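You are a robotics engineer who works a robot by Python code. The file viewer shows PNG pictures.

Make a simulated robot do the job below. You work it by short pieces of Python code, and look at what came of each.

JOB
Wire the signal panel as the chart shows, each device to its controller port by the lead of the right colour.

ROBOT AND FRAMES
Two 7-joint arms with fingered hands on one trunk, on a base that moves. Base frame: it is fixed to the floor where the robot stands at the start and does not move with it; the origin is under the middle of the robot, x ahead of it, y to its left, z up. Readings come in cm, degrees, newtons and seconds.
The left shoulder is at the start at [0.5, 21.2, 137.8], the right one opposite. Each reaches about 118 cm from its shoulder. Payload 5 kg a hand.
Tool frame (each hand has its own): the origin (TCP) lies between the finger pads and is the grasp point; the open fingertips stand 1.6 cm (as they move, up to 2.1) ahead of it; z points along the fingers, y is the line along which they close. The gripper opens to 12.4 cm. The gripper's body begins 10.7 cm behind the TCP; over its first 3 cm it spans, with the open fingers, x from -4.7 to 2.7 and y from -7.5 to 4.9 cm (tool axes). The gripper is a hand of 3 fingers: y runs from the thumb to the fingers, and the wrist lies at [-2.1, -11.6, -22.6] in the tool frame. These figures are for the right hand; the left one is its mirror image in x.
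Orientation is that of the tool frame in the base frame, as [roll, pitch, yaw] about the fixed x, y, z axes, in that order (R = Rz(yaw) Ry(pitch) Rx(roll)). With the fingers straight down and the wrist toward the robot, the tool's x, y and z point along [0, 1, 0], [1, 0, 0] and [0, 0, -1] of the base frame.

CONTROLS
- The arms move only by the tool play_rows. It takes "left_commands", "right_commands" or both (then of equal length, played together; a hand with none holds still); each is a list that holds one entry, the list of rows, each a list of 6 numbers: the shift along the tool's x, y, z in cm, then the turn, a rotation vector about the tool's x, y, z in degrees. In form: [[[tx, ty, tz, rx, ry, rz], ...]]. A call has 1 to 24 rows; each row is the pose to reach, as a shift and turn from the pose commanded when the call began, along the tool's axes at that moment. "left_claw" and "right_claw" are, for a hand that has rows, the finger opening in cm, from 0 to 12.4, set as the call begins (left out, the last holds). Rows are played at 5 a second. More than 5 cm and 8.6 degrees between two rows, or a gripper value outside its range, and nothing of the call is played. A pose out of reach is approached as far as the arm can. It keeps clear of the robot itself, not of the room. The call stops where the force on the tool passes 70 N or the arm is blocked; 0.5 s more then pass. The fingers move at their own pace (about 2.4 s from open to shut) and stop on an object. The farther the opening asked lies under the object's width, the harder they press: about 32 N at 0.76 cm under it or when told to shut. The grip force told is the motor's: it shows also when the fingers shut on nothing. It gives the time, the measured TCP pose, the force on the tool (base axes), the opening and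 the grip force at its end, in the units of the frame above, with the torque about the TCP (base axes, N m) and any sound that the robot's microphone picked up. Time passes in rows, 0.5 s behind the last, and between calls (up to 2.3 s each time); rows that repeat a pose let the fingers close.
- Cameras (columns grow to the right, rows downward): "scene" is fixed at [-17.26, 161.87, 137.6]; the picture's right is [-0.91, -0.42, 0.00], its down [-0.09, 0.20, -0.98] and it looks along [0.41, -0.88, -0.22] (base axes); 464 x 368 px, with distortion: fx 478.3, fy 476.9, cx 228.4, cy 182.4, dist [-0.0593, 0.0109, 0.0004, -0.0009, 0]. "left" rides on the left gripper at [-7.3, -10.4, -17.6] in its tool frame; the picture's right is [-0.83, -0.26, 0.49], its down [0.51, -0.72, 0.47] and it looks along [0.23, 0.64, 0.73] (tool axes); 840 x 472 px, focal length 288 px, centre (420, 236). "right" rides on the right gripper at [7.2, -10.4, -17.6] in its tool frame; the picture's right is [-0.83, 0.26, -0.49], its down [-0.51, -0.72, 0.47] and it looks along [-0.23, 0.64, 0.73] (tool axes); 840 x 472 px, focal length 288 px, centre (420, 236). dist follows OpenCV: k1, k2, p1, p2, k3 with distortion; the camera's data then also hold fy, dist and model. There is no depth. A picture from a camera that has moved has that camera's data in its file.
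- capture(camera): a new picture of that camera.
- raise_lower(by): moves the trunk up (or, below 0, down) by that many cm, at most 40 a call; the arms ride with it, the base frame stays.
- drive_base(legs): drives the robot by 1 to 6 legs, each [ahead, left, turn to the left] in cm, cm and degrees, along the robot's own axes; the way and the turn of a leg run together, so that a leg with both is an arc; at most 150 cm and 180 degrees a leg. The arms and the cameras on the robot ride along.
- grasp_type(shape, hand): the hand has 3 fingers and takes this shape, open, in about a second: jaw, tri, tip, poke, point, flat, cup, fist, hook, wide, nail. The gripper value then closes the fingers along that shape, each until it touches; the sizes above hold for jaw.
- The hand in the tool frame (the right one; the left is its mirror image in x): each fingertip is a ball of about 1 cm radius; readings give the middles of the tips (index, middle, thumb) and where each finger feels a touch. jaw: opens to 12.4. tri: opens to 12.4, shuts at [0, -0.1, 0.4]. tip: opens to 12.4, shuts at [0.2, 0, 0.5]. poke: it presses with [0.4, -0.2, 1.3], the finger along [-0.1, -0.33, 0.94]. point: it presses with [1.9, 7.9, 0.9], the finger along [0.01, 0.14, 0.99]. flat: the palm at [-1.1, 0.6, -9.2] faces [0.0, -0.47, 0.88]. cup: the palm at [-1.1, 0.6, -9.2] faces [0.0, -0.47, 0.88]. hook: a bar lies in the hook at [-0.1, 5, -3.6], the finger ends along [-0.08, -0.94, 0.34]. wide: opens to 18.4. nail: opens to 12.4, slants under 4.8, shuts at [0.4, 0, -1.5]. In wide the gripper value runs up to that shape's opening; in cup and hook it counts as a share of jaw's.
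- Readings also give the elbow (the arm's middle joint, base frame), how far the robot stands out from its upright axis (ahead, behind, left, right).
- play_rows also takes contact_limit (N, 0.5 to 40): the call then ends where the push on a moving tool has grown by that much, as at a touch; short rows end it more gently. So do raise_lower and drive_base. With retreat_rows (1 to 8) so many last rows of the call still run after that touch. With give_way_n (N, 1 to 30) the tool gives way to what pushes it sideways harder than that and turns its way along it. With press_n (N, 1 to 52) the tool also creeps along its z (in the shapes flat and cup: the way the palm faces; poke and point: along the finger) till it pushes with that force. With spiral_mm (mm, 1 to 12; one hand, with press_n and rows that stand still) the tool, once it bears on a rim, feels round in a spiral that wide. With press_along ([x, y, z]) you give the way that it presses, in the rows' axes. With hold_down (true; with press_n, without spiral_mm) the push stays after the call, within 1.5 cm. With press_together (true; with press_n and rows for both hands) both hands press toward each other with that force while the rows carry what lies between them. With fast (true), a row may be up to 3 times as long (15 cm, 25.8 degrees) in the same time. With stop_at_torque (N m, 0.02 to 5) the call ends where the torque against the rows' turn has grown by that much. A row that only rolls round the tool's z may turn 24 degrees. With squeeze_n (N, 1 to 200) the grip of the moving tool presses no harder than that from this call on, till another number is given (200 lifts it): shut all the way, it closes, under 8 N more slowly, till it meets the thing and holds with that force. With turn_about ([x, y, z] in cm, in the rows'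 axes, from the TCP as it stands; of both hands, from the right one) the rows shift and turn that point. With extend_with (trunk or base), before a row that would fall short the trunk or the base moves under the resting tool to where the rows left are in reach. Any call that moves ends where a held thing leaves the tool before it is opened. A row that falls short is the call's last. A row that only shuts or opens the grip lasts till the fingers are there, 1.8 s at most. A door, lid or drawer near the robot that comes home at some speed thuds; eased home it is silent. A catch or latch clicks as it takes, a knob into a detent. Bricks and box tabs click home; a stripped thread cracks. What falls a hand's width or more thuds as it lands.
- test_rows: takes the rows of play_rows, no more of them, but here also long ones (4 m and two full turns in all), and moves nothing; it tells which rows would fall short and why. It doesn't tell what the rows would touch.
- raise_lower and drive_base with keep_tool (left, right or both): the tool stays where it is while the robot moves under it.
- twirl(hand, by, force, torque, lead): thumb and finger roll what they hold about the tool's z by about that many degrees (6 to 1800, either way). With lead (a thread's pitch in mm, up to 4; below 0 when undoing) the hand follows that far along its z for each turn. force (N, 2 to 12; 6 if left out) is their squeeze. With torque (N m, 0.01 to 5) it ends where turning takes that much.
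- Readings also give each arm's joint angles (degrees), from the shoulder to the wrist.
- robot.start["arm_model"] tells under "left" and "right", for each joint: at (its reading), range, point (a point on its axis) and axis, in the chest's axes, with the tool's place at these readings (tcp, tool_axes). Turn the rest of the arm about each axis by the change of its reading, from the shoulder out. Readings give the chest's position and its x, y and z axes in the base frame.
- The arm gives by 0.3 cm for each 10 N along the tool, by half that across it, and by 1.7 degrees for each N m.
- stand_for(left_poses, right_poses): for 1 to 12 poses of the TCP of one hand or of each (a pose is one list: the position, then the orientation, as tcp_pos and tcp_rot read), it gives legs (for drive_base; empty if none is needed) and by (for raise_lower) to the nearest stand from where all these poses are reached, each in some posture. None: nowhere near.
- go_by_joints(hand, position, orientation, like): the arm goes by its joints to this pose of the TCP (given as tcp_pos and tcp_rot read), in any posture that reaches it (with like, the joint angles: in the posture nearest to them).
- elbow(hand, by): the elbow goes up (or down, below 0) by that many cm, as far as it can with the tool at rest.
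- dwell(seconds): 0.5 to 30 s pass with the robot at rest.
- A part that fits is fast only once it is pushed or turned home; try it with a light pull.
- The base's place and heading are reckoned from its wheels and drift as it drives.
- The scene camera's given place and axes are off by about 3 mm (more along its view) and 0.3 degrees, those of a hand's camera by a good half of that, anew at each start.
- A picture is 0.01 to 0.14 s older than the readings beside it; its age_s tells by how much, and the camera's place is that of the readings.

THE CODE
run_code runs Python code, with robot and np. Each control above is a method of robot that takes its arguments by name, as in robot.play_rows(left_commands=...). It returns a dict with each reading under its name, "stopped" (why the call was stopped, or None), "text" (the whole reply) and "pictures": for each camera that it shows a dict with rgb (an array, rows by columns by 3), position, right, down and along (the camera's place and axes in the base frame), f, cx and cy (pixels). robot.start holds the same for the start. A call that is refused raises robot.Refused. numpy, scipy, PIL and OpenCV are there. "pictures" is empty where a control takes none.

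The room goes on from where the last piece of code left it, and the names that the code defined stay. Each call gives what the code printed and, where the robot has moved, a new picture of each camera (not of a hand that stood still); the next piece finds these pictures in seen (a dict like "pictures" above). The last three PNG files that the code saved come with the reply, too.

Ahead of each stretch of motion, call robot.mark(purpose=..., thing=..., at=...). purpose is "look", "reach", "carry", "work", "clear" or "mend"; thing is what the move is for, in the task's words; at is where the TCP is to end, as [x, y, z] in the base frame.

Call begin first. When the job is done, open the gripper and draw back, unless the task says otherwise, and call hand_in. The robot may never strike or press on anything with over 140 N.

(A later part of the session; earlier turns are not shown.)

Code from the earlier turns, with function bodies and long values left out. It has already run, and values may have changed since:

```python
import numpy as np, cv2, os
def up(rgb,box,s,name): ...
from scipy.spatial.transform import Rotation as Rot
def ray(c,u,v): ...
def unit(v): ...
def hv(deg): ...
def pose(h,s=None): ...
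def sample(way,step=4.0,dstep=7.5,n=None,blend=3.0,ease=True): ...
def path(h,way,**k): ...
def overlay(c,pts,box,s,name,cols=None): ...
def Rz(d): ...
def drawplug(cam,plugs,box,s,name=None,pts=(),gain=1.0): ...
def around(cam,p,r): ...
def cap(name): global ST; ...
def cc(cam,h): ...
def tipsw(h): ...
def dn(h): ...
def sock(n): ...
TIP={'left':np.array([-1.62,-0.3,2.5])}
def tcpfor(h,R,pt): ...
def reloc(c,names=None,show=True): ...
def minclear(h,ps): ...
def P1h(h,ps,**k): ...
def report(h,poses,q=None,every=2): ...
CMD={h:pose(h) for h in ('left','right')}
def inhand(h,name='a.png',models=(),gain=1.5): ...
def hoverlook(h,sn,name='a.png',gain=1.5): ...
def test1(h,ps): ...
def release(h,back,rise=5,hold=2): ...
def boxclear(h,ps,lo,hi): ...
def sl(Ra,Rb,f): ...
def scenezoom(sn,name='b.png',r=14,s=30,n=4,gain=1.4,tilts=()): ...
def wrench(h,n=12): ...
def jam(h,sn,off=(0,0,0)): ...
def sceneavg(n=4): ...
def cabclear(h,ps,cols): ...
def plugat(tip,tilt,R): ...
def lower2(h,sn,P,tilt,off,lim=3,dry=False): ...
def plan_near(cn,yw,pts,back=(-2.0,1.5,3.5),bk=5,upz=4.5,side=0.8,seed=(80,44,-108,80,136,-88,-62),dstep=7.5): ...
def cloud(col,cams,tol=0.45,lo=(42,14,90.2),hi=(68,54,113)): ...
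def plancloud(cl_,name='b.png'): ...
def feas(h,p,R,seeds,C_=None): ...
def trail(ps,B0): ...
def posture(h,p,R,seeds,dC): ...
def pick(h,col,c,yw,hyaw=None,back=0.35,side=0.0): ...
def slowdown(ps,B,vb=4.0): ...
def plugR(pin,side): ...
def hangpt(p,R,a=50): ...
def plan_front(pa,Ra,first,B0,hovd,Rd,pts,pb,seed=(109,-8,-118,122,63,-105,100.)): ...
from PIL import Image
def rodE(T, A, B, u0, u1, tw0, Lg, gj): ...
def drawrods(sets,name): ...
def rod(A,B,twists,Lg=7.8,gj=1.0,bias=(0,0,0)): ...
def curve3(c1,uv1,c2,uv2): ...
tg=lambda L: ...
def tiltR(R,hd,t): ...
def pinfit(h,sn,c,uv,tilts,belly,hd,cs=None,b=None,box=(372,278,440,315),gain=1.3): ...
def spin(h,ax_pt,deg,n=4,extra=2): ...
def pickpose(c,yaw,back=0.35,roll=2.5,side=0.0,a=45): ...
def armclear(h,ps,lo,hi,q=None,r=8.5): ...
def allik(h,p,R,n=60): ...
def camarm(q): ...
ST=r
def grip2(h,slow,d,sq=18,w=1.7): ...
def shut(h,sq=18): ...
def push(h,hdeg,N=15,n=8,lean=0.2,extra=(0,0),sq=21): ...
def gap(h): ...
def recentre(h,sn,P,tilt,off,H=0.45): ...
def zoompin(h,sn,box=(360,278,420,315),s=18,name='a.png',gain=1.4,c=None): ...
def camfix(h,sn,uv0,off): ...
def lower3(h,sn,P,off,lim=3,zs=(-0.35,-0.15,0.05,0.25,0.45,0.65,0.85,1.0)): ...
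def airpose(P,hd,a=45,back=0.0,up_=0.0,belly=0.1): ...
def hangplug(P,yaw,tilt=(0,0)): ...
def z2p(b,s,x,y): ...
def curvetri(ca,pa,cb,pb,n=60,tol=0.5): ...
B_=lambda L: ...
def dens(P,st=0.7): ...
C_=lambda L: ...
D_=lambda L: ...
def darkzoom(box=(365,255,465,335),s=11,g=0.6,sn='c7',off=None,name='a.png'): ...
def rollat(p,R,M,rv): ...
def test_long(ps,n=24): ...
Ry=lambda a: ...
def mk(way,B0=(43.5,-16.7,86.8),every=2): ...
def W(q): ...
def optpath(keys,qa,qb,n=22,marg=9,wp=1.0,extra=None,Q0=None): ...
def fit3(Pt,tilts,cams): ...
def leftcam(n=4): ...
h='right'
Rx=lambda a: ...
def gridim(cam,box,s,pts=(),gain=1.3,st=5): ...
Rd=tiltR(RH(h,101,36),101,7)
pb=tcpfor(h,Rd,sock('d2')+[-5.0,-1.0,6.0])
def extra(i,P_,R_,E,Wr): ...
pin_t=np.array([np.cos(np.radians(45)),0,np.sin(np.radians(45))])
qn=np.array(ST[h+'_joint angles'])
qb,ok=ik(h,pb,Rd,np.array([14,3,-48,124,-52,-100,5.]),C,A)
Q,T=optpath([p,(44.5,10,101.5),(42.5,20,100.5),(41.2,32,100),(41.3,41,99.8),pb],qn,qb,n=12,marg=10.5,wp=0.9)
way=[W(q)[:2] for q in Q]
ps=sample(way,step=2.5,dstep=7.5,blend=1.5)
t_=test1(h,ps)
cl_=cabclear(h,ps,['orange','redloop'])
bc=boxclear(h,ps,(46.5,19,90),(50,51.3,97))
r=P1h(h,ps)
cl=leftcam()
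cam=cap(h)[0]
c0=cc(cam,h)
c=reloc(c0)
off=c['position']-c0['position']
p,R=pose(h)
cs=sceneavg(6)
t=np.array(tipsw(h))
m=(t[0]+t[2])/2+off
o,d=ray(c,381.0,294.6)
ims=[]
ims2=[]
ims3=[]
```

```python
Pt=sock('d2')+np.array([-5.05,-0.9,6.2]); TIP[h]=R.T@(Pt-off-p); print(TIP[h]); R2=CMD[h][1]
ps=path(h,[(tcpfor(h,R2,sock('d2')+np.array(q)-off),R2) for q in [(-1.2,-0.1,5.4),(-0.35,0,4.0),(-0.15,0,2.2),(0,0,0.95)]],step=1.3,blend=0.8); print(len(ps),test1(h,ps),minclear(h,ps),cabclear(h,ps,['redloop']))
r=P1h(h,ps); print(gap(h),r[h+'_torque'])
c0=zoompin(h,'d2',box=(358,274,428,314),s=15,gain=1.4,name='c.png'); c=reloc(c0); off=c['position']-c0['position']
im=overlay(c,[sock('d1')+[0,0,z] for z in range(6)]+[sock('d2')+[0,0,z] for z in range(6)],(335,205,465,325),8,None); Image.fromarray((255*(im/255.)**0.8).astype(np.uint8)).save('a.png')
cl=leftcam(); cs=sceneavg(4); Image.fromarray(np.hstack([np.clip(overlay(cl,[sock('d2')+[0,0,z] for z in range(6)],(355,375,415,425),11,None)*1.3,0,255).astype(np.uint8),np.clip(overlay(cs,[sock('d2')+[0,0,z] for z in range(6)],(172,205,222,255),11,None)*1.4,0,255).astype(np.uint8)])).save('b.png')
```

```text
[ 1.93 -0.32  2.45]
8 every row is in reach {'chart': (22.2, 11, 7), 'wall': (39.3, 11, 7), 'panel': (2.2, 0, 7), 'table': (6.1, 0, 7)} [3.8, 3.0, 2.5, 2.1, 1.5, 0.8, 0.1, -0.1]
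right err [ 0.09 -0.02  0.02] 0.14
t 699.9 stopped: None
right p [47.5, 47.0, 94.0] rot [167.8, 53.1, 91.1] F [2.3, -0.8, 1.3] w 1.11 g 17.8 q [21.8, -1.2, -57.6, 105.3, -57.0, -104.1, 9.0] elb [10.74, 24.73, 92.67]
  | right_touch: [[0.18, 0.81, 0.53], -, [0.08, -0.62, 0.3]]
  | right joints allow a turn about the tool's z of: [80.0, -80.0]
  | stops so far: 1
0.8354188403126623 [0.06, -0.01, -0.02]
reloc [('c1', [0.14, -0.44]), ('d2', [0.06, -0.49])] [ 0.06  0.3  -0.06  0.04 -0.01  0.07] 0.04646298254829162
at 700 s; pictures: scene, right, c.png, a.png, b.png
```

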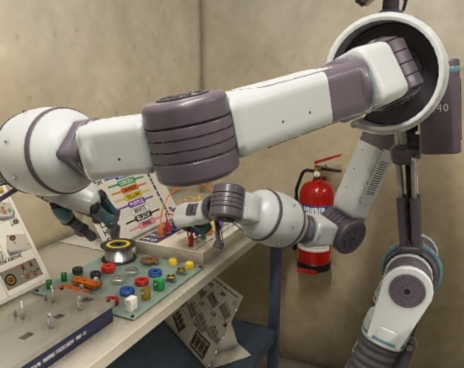

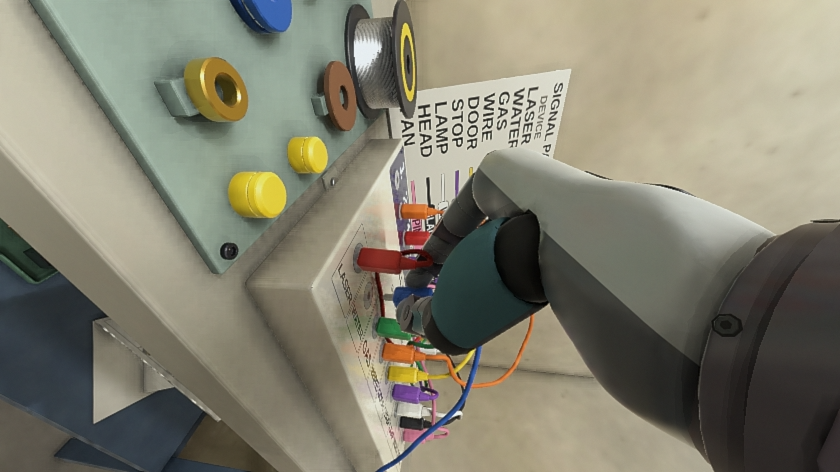

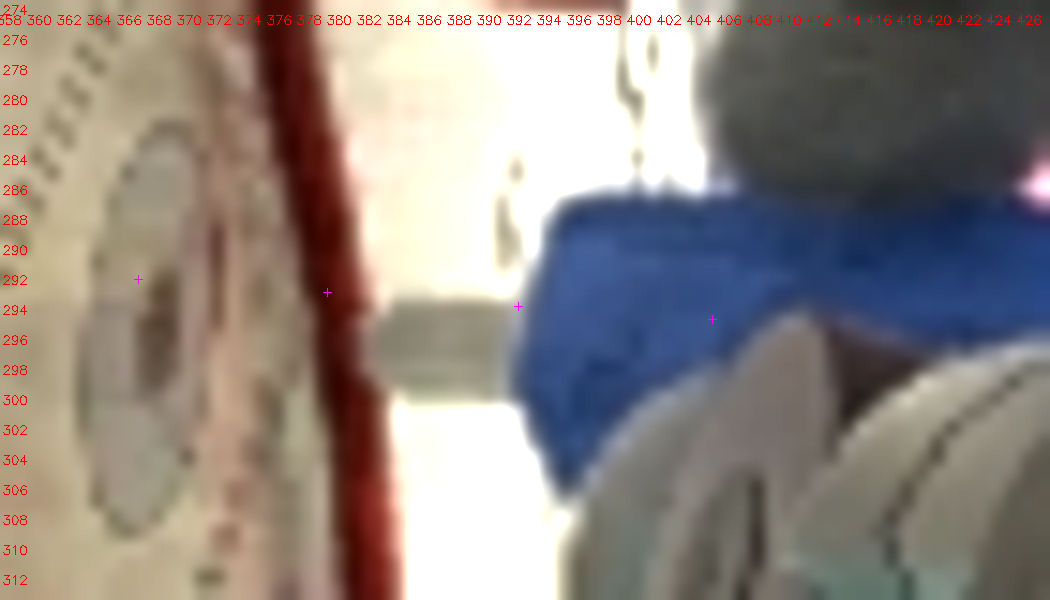

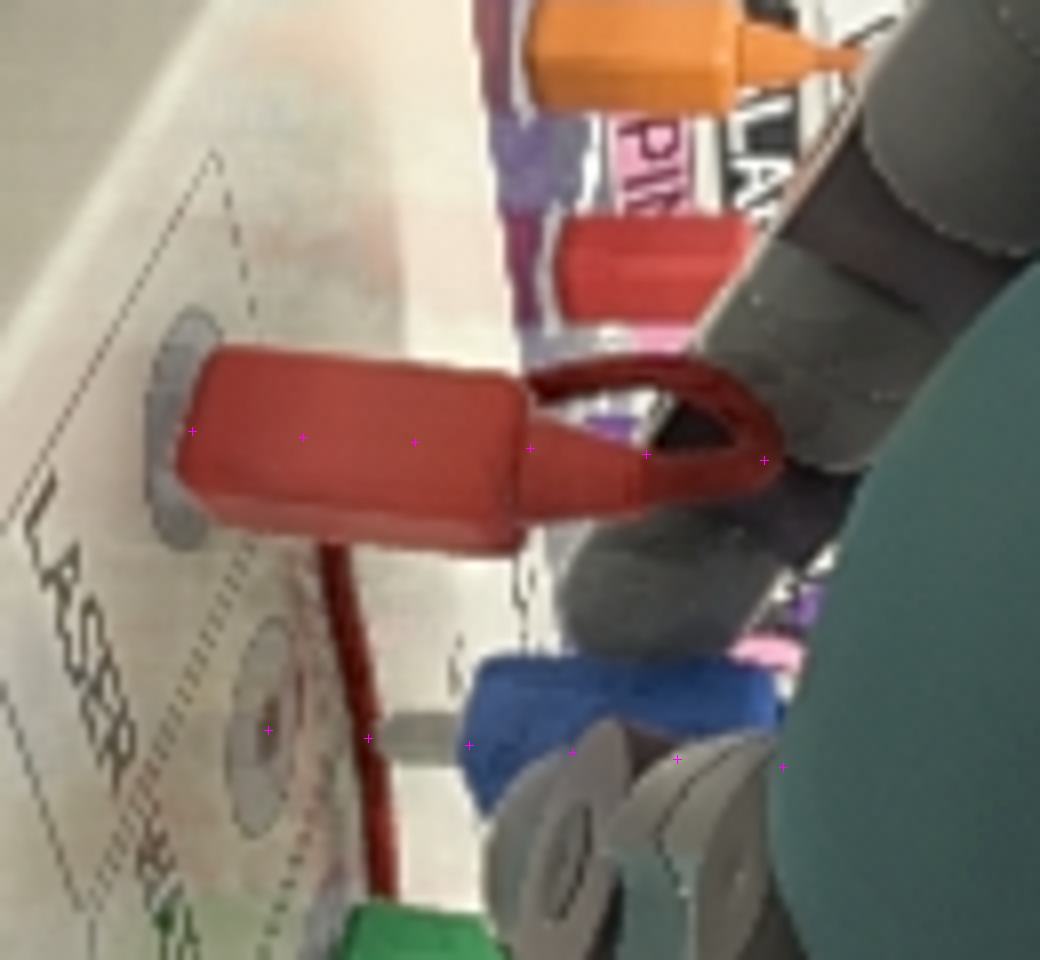

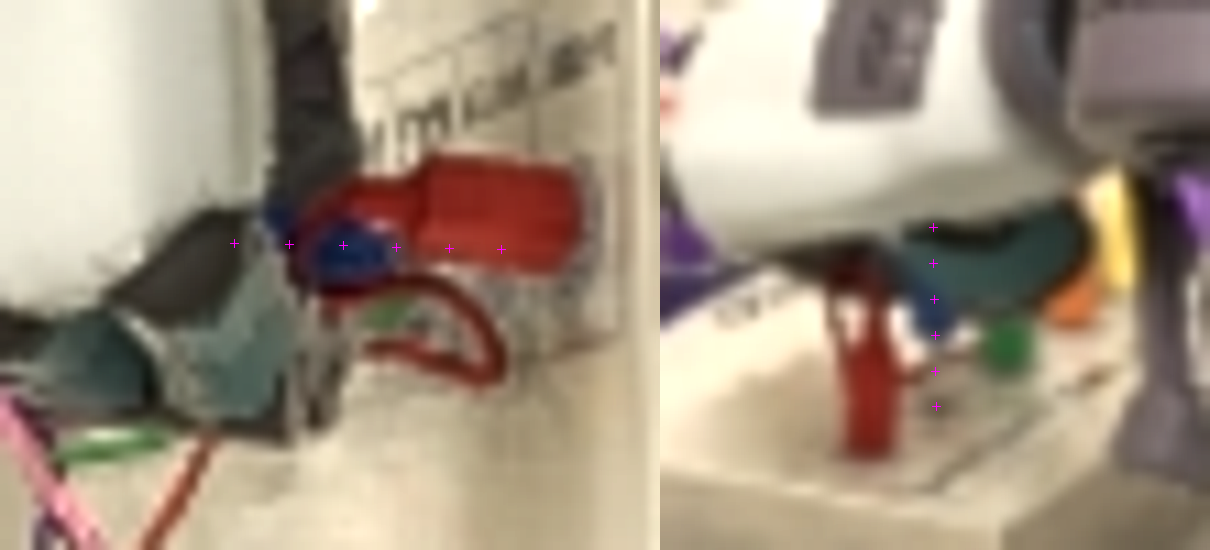

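```python
c=camfix(h,'d2',(367.7,295.4),off)
cs,b=scenezoom('d2',n=6,name='c.png')
print(ST['right_fingertips'],np.round(c['down'],2),ray(c,381.3,296.6)[1])
o_,off=pinfit(h,'d2',c,(381.3,296.6),[(-2,7),(2,4),(6,1)],[0.5,0.5,0.5],101,cs,b)
cl=leftcam(6); p,R=pose(h)
Image.fromarray(np.hstack([drawplug(cl,[plugat(sock('d2')+P_,tl_,R)],(372,385,408,412),13,None,gain=1.6) for P_,tl_ in zip(o_,[(-2,7),(2,4),(6,1)])])).save('c.png')
```

```text
[[0.32, 1.45, 0.46], [-1.13, -0.31, -7.09], [0.06, -1.37, 0.32]] [-0.59 -0.8   0.04] [ 0.63 -0.73 -0.28]
(-2, 7) 0.5 pin [ 0.18 -0.24  1.  ] len 2.60 miss [ 0.  0. -0.]
(2, 4) 0.5 pin [ 0.03 -0.07  1.07] len 2.52 miss [ 0.03  0.03 -0.  ]
(6, 1) 0.5 pin [-0.1   0.09  1.13] len 2.46 miss [ 0.06  0.06 -0.01]
mid [-0.01  0.57  3.59] off [ 0.07  0.31 -0.04]
at 700 s; pictures: a.png, b.png, c.png
```

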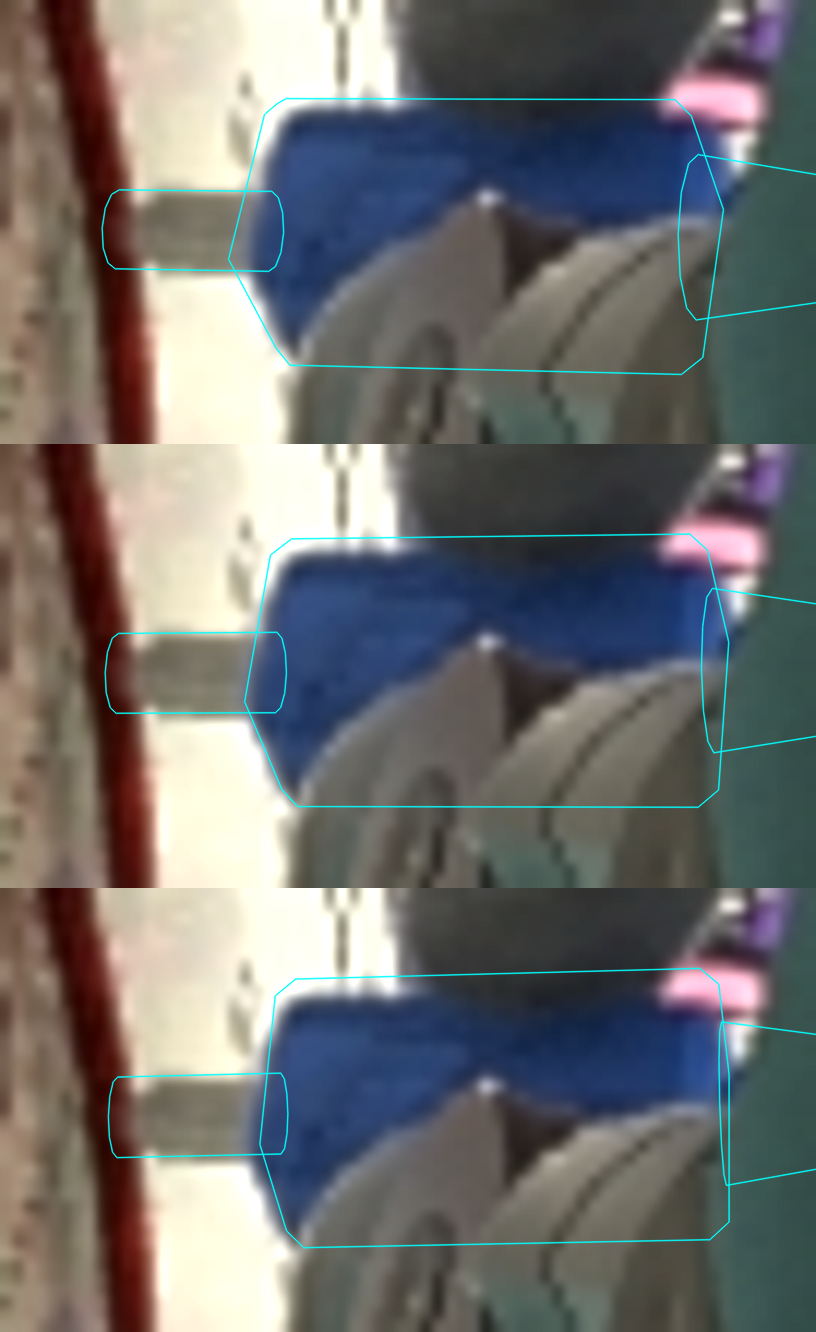

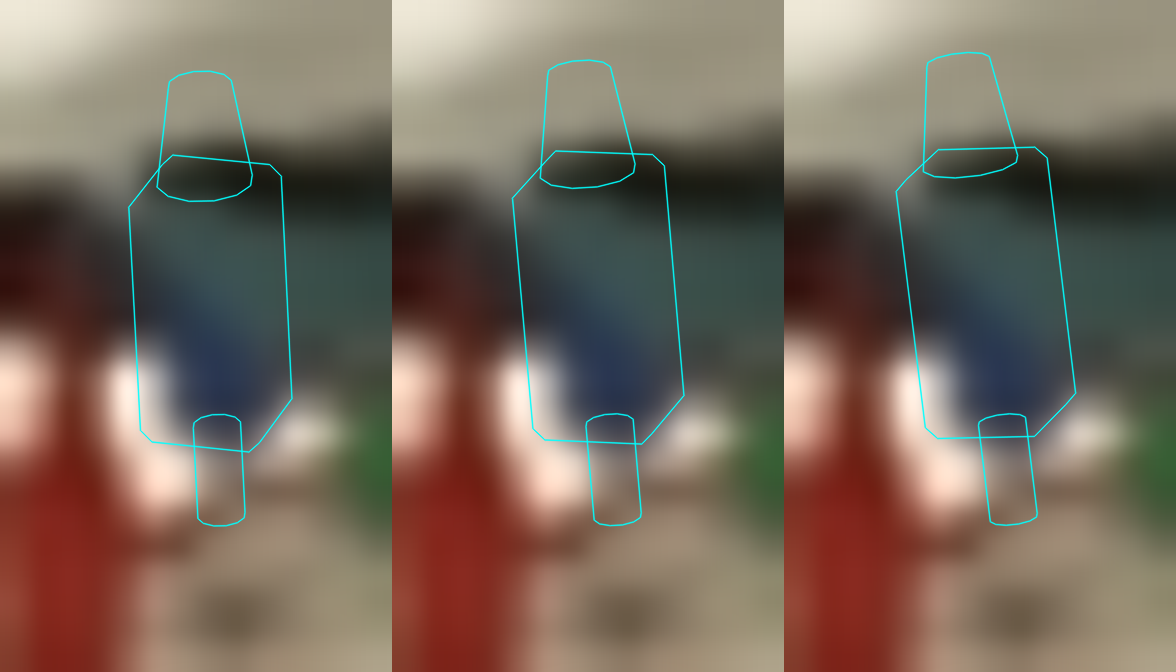

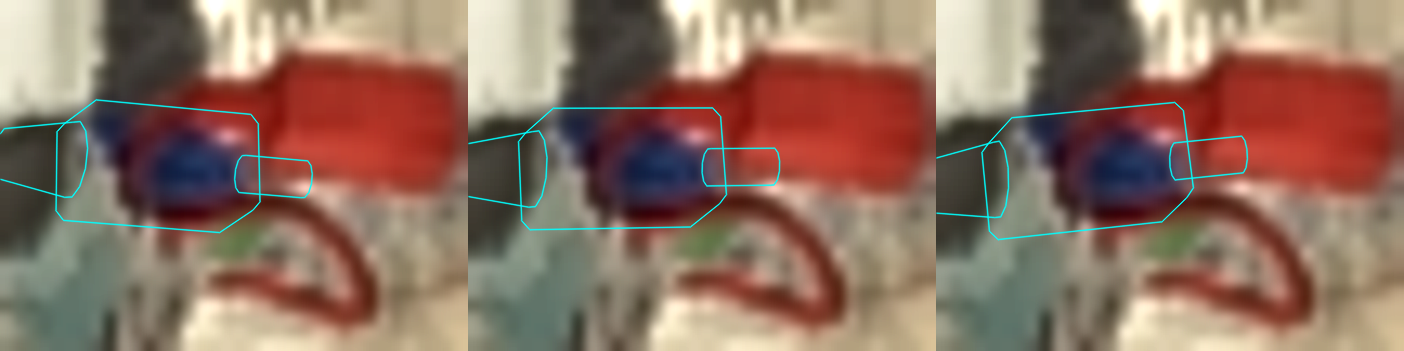

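```python
robot.mark(purpose='work',thing='blue lead plug into WATER socket',at=[47.4,47.1,92.2])
p,R=pose(h); P=np.array([0.0,-0.07,1.1]); TIP[h]=R.T@(sock('d2')+P-off-p); CMD[h]=(p,R); print(TIP[h])
R2=Rz(-8)@Rot.from_rotvec(np.radians([3.5,-5.0,0])).as_matrix()@R
ps=[]
for f in (0.33,0.67,1.0):
    Ri=sl(R,R2,f); ps.append((tcpfor(h,Ri,sock('d2')+P*(1-f)+np.array([0,0,0.4])*f-off),Ri))
print(test1(h,ps),minclear(h,ps),cabclear(h,ps,['redloop']))
r=P1h(h,ps); print(gap(h),r[h+'_torque'],r[h+'_fingertips'])
c0=cc(cap(h)[0],h); c=reloc(c0); off=c['position']-c0['position']; zoompin(h,'d2',box=(358,274,428,314),s=15,gain=1.4,name='c.png',c=c)
im=overlay(c,[sock('d1')+[0,0,z] for z in range(6)]+[sock('d2')+[0,0,z] for z in range(6)],(335,205,465,325),8,None); Image.fromarray((255*(im/255.)**0.8).astype(np.uint8)).save('a.png')
cl=leftcam(); cs=sceneavg(4); Image.fromarray(np.hstack([np.clip(overlay(cl,[sock('d2')+[0,0,z] for z in range(6)],(355,375,415,425),11,None)*1.3,0,255).astype(np.uint8),np.clip(overlay(cs,[sock('d2')+[0,0,z] for z in range(6)],(172,205,222,255),11,None)*1.4,0,255).astype(np.uint8)])).save('b.png')
```

```text
[ 1.79 -0.39  2.35]
every row is in reach {'chart': (22.2, 11, 0), 'wall': (39.2, 11, 0), 'panel': (1.3, 0, 2), 'table': (5.2, 0, 2)} [-0.0, 0.0, 0.1]
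right err [-0.05 -0.06 -0.04] 0.47
t 701.3 stopped: None
right p [47.29, 46.88, 93.28] rot [159.6, 49.8, 76.6] F [0.3, -0.5, -0.5] w 1.05 g 8.1 q [23.7, -1.5, -59.5, 101.9, -59.6, -108.9, 18.9] elb [12.53, 24.79, 93.02]
  | right_touch: [[0.18, 0.85, 0.49], -, [0.08, -0.62, 0.27]]
  | right joints allow a turn about the tool's z of: [70.0, -90.0]
  | stops so far: 1
0.8268003113060534 [0.0, 0.0, -0.03] [[0.32, 1.45, 0.46], [-1.13, -0.31, -7.09], [0.0, -1.35, 0.24]]
reloc [('c1', [-0.09, -0.33])] [ 0.09  0.27 -0.    0.02 -0.01  0.09] 0.0585289593043683
at 701 s; pictures: scene, right, c.png, a.png, b.png
```

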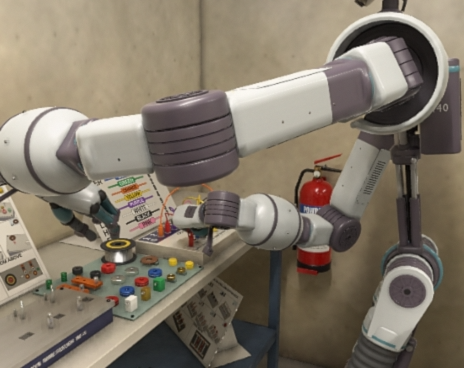

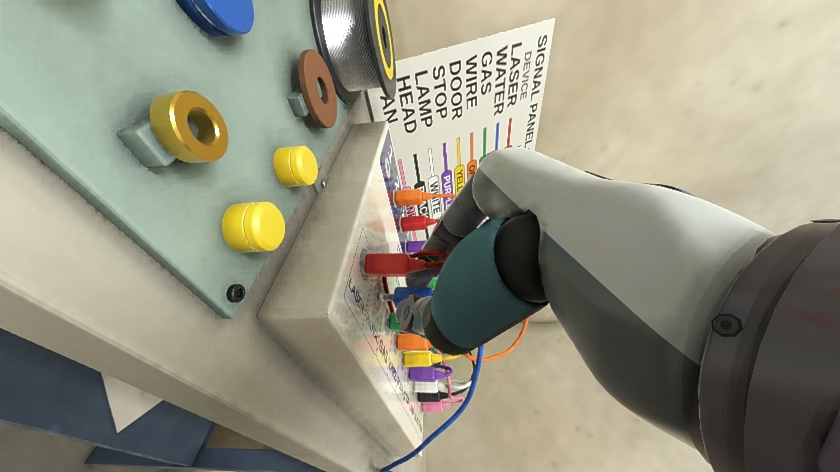

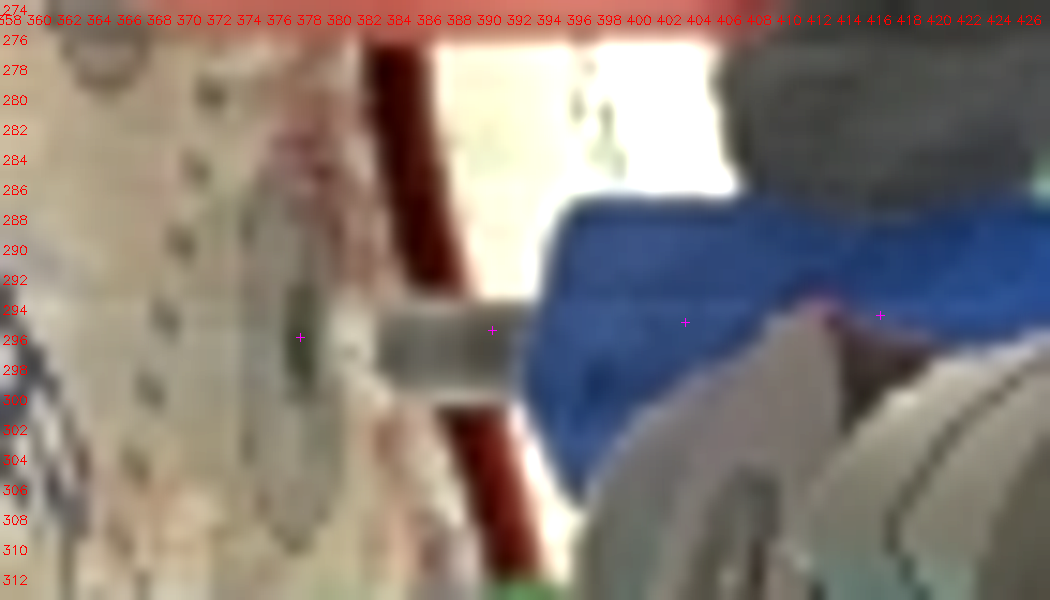

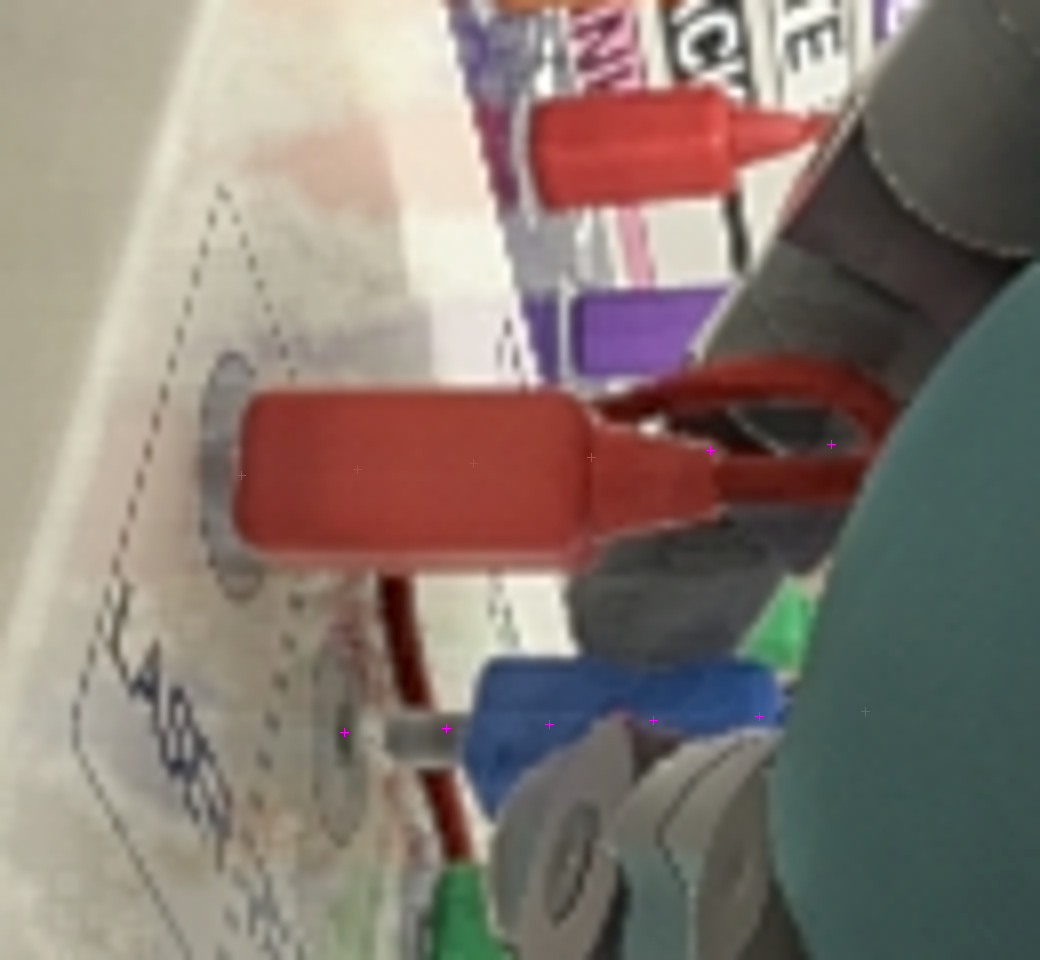

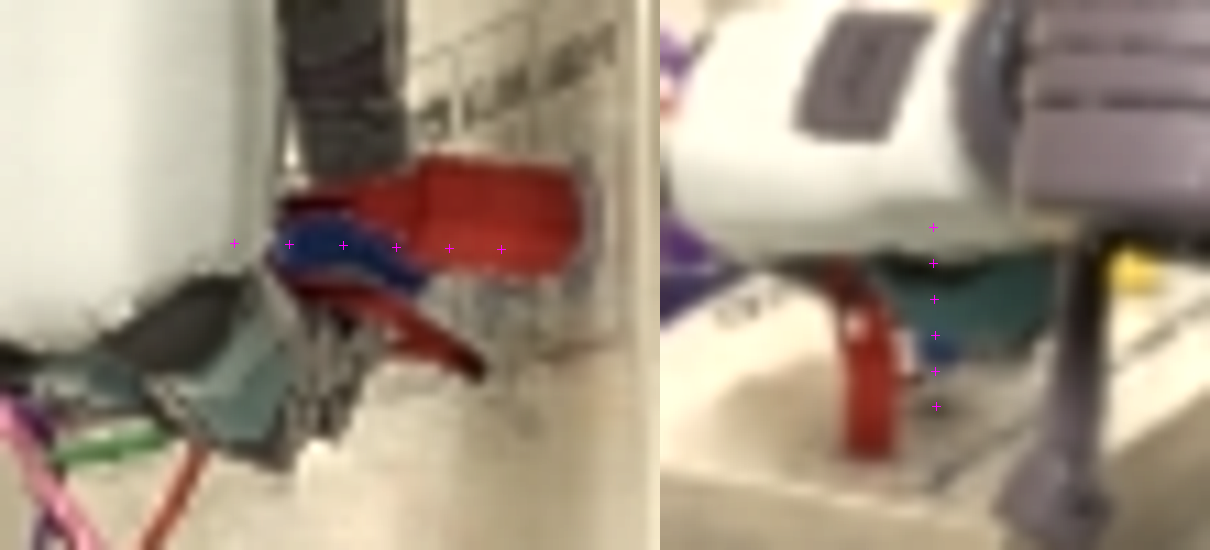

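```python
p,R=CMD[h]; p=p+[0.04,0.05,0]
r=P1h(h,[(p-[0,0,0.2],R),(p-[0,0,0.4],R)]+[(p-[0,0,0.5],R)]*4,press_n=5,press_along=dn(h)); print(pose(h)[0]+pose(h)[1]@TIP[h]+off-sock('d2'),gap(h))
c0=cc(cap(h)[0],h); c=dict(c0); c['position']=c0['position']+off
zoompin(h,'d2',box=(362,274,432,314),s=15,gain=1.5,c=c); jam(h,'d2',off)
```

```text
right err [ 0.05  0.03 -0.28] 0.39
t 703.0 stopped: None
right p [47.43, 47.02, 92.54] rot [159.6, 49.7, 76.6] F [0.9, 1.7, 4.6] w 0.95 g 18.1 q [23.4, -1.6, -59.5, 101.1, -59.6, -108.5, 19.7] elb [11.87, 24.97, 93.06]
  | left_mean force: [-0.15, -0.14, 0.13]
  | right_mean force: [0.5, 1.17, 4.04]
  | right_touch: [[0.18, 0.8, 0.43], -, [-0.01, -0.6, 0.24]]
  | right joints allow a turn about the tool's z of: [70.0, -90.0]
  | stops so far: 1
[ 0.11  0.02 -0.34] 0.9666479400158017
F [0.9 1.7 4.6] T [ 4. -7. -2.] top pressed toward (N cm): [3.7 2.7]
at 703 s; pictures: scene, right, a.png
```

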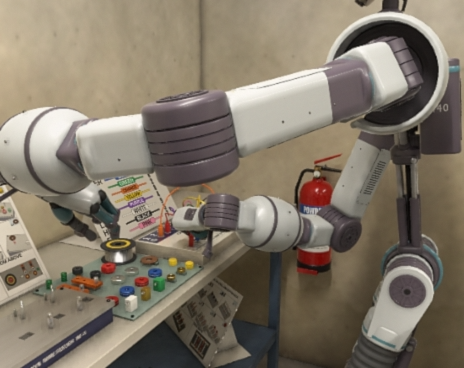

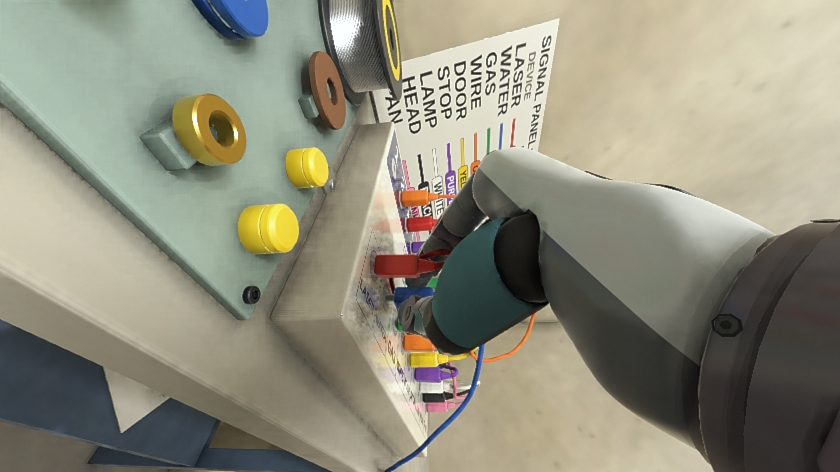

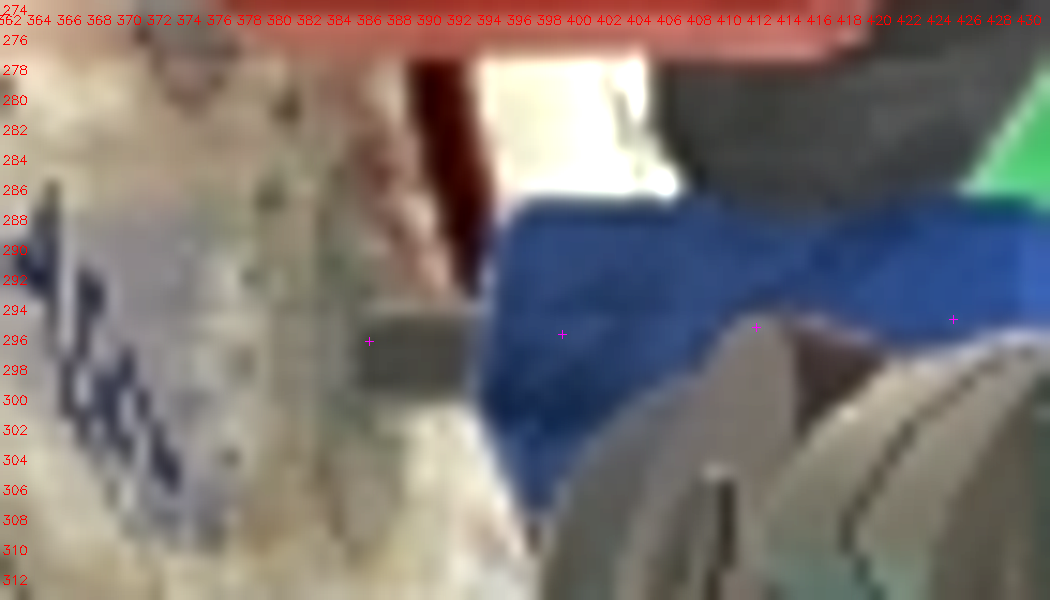

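```python
CMD[h]=(pose(h)[0]-0.02*np.array(ST[h+'_wrist_force']),CMD[h][1])
r=push(h,93,N=19,lean=0.05,n=10,extra=(-0.1,0),sq=22)
print(pose(h)[0]+pose(h)[1]@TIP[h]+off-sock('d2'),gap(h)); jam(h,'d2',off)
c0=cc(cap(h)[0],h); c=dict(c0); c['position']=c0['position']+off
zoompin(h,'d2',box=(370,250,450,314),s=13,gain=1.5,c=c)
```

```text
right err [-0.02  0.15 -0.82] 0.33
t 705.5 stopped: None
right p [47.29, 47.09, 91.63] rot [159.7, 49.4, 76.8] F [2.7, 3.1, 14.5] w 0.84 g 21.6 q [22.9, -1.6, -59.3, 100.2, -59.6, -107.6, 20.9] elb [11.76, 24.74, 92.74]
  | left_mean force: [-0.02, -0.22, -0.13]
  | right_mean force: [3.8, 3.29, 13.42]
  | right_touch: [[0.24, 0.84, 0.48], -, [-0.18, -0.34, 0.21]]
  | right joints allow a turn about the tool's z of: [70.0, -90.0]
  | heard: snap
  | stops so far: 1
SNAP [[0.3, 1.46, 0.47], [-1.19, -0.19, -7.04], [-0.41, -1.2, 0.21]]
[-0.03  0.11 -1.25] 0.7653752005830965
F [ 2.7  3.1 14.5] T [18.  0. -8.] top pressed toward (N cm): [-9.7 24. ]
at 705 s; pictures: scene, right, a.png
```

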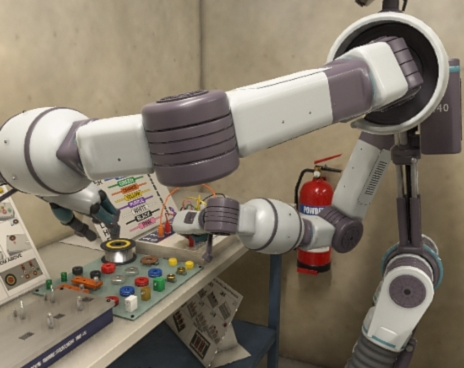

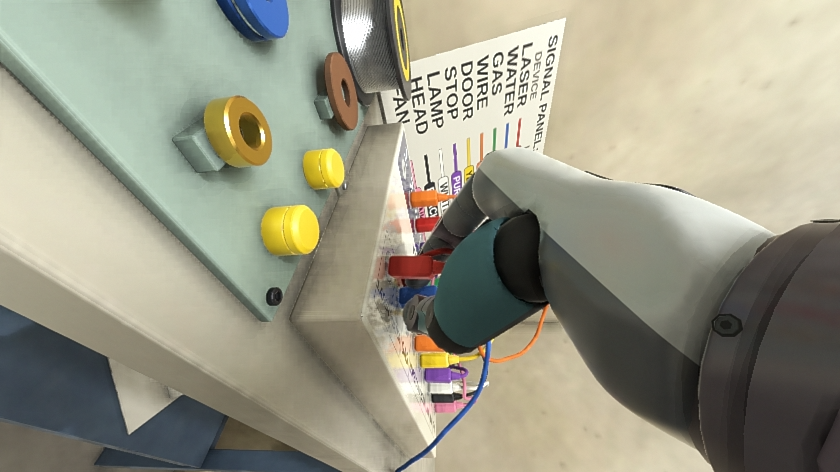

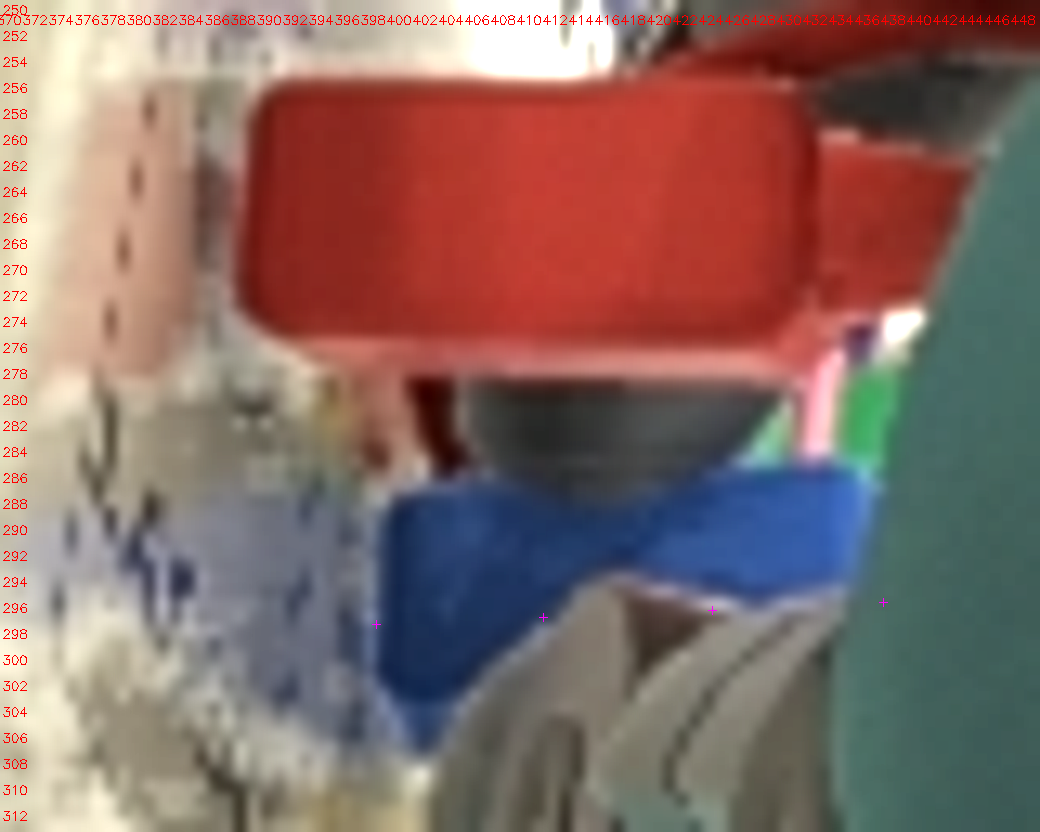

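```python
cs=sceneavg(4); cl=leftcam(4)
Image.fromarray(gridim(cs,(180,190,320,330),7,(),1.3,10)).save('a.png')
Image.fromarray(gridim(cl,(330,330,430,430),9,(),1.3,10)).save('b.png')
c0=cc(cap(h)[0],h); Image.fromarray(gridim(c0,(340,330,520,472),6,(),1.1,10)).save('c.png')
```

```text
at 705 s; pictures: a.png, b.png, c.png
```

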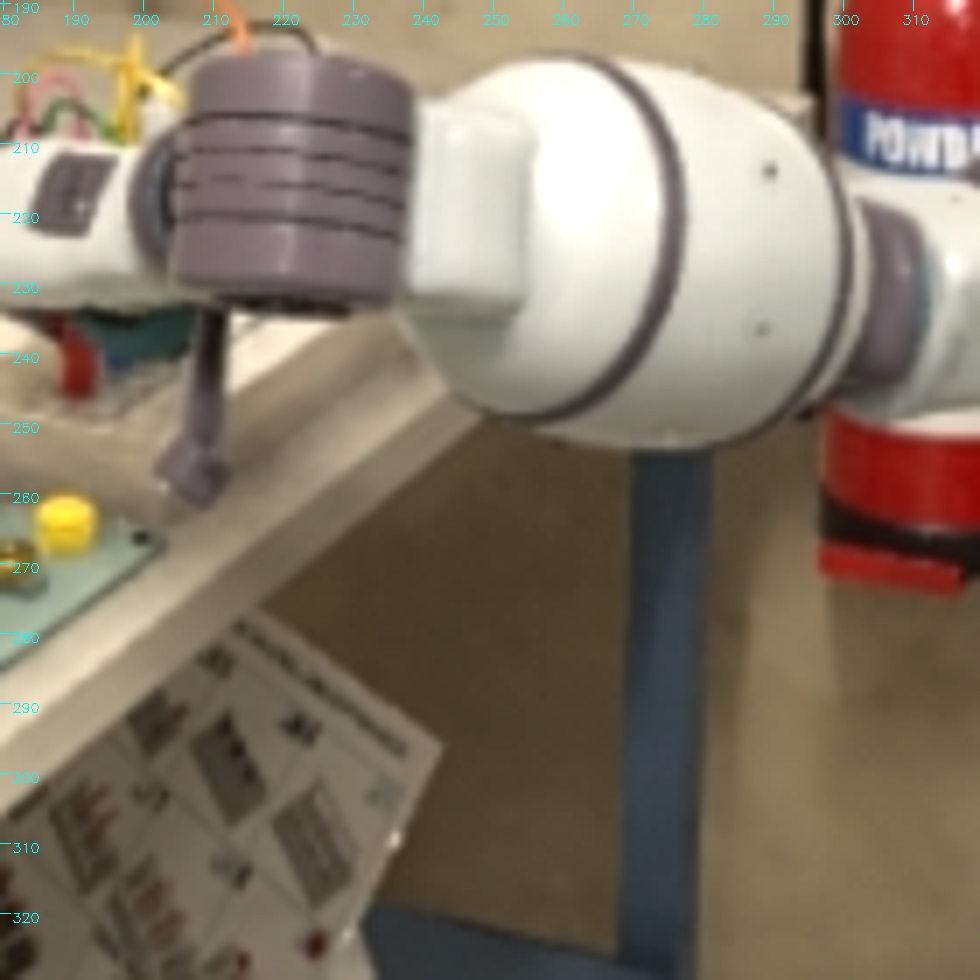

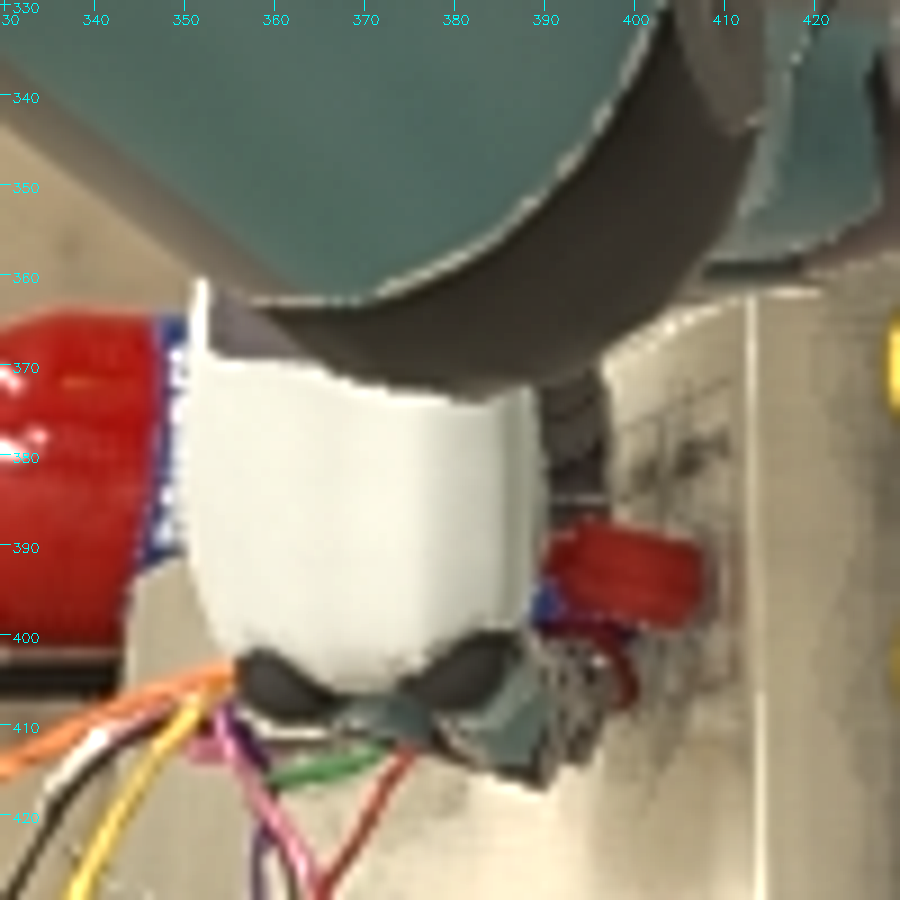

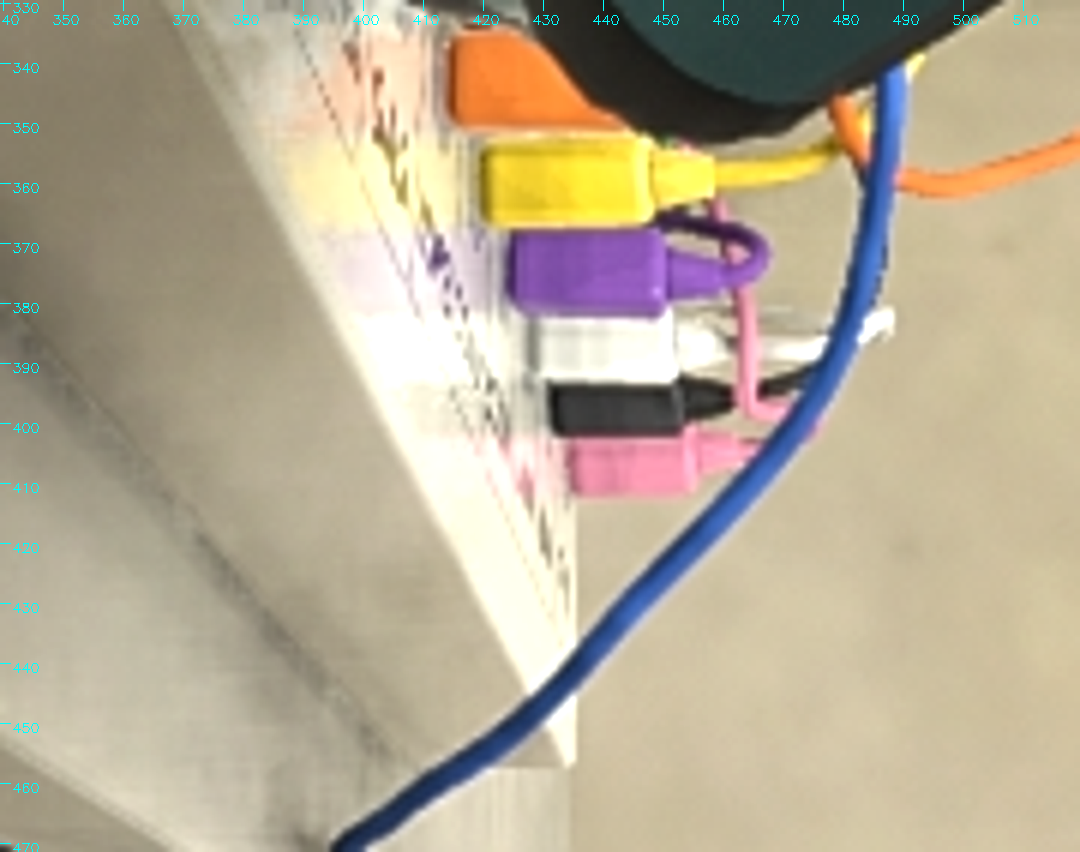

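```python
p,R=pose(h); p1=p+[-0.2,0.3,9.0]
robot.mark(purpose='clear',thing='blue lead plug in WATER socket',at=[float(x) for x in p1])
hold,_=release(h,93,hold=2); p,R=pose(h)
psa=hold+[(p+[0.1,0,0.4],R)]+sample([(p+[0.1,0,0.4],R),(p+[0.2,0,3],R),(p1,sl(R,Rd,0.8))],step=1.8,ease=False,blend=1)
print(len(psa),test1(h,psa))
r=P1h(h,psa,rc=2.0)
c0=cc(cap(h)[0],h); c=reloc(c0); off=c['position']-c0['position']
im=overlay(c,[sock('d1')+[0,0,z] for z in range(6)]+[sock('d2')+[0,0,z] for z in range(6)],(270,220,420,340),8,None); Image.fromarray((255*(im/255.)**0.8).astype(np.uint8)).save('a.png')
cs=sceneavg(4); cl=leftcam(4)
Image.fromarray(gridim(cs,(180,190,320,330),7,(),1.3,10)).save('b.png')
Image.fromarray(gridim(cl,(330,330,430,430),9,[sock('d1')+[0,0,z] for z in range(6)],1.3,10)).save('c.png')
```

```text
8 every row is in reach
right err [-0.05  0.06  0.2 ] 0.41
t 707.5 stopped: None
right p [47.04, 47.45, 100.83] rot [166.8, 53.0, 88.8] F [0.1, -0.6, -0.3] w 1.97 g 0.1 q [28.3, -2.0, -60.1, 109.6, -55.4, -113.0, 4.8] elb [15.68, 25.41, 94.41]
  | right joints allow a turn about the tool's z of: [80.0, -70.0]
  | stops so far: 1
reloc [('c1', [0.29, -0.46])] [ 0.02  0.25 -0.12  0.06  0.04  0.07] 0.050435126321986
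at 708 s; pictures: scene, right, a.png, b.png, c.png
```

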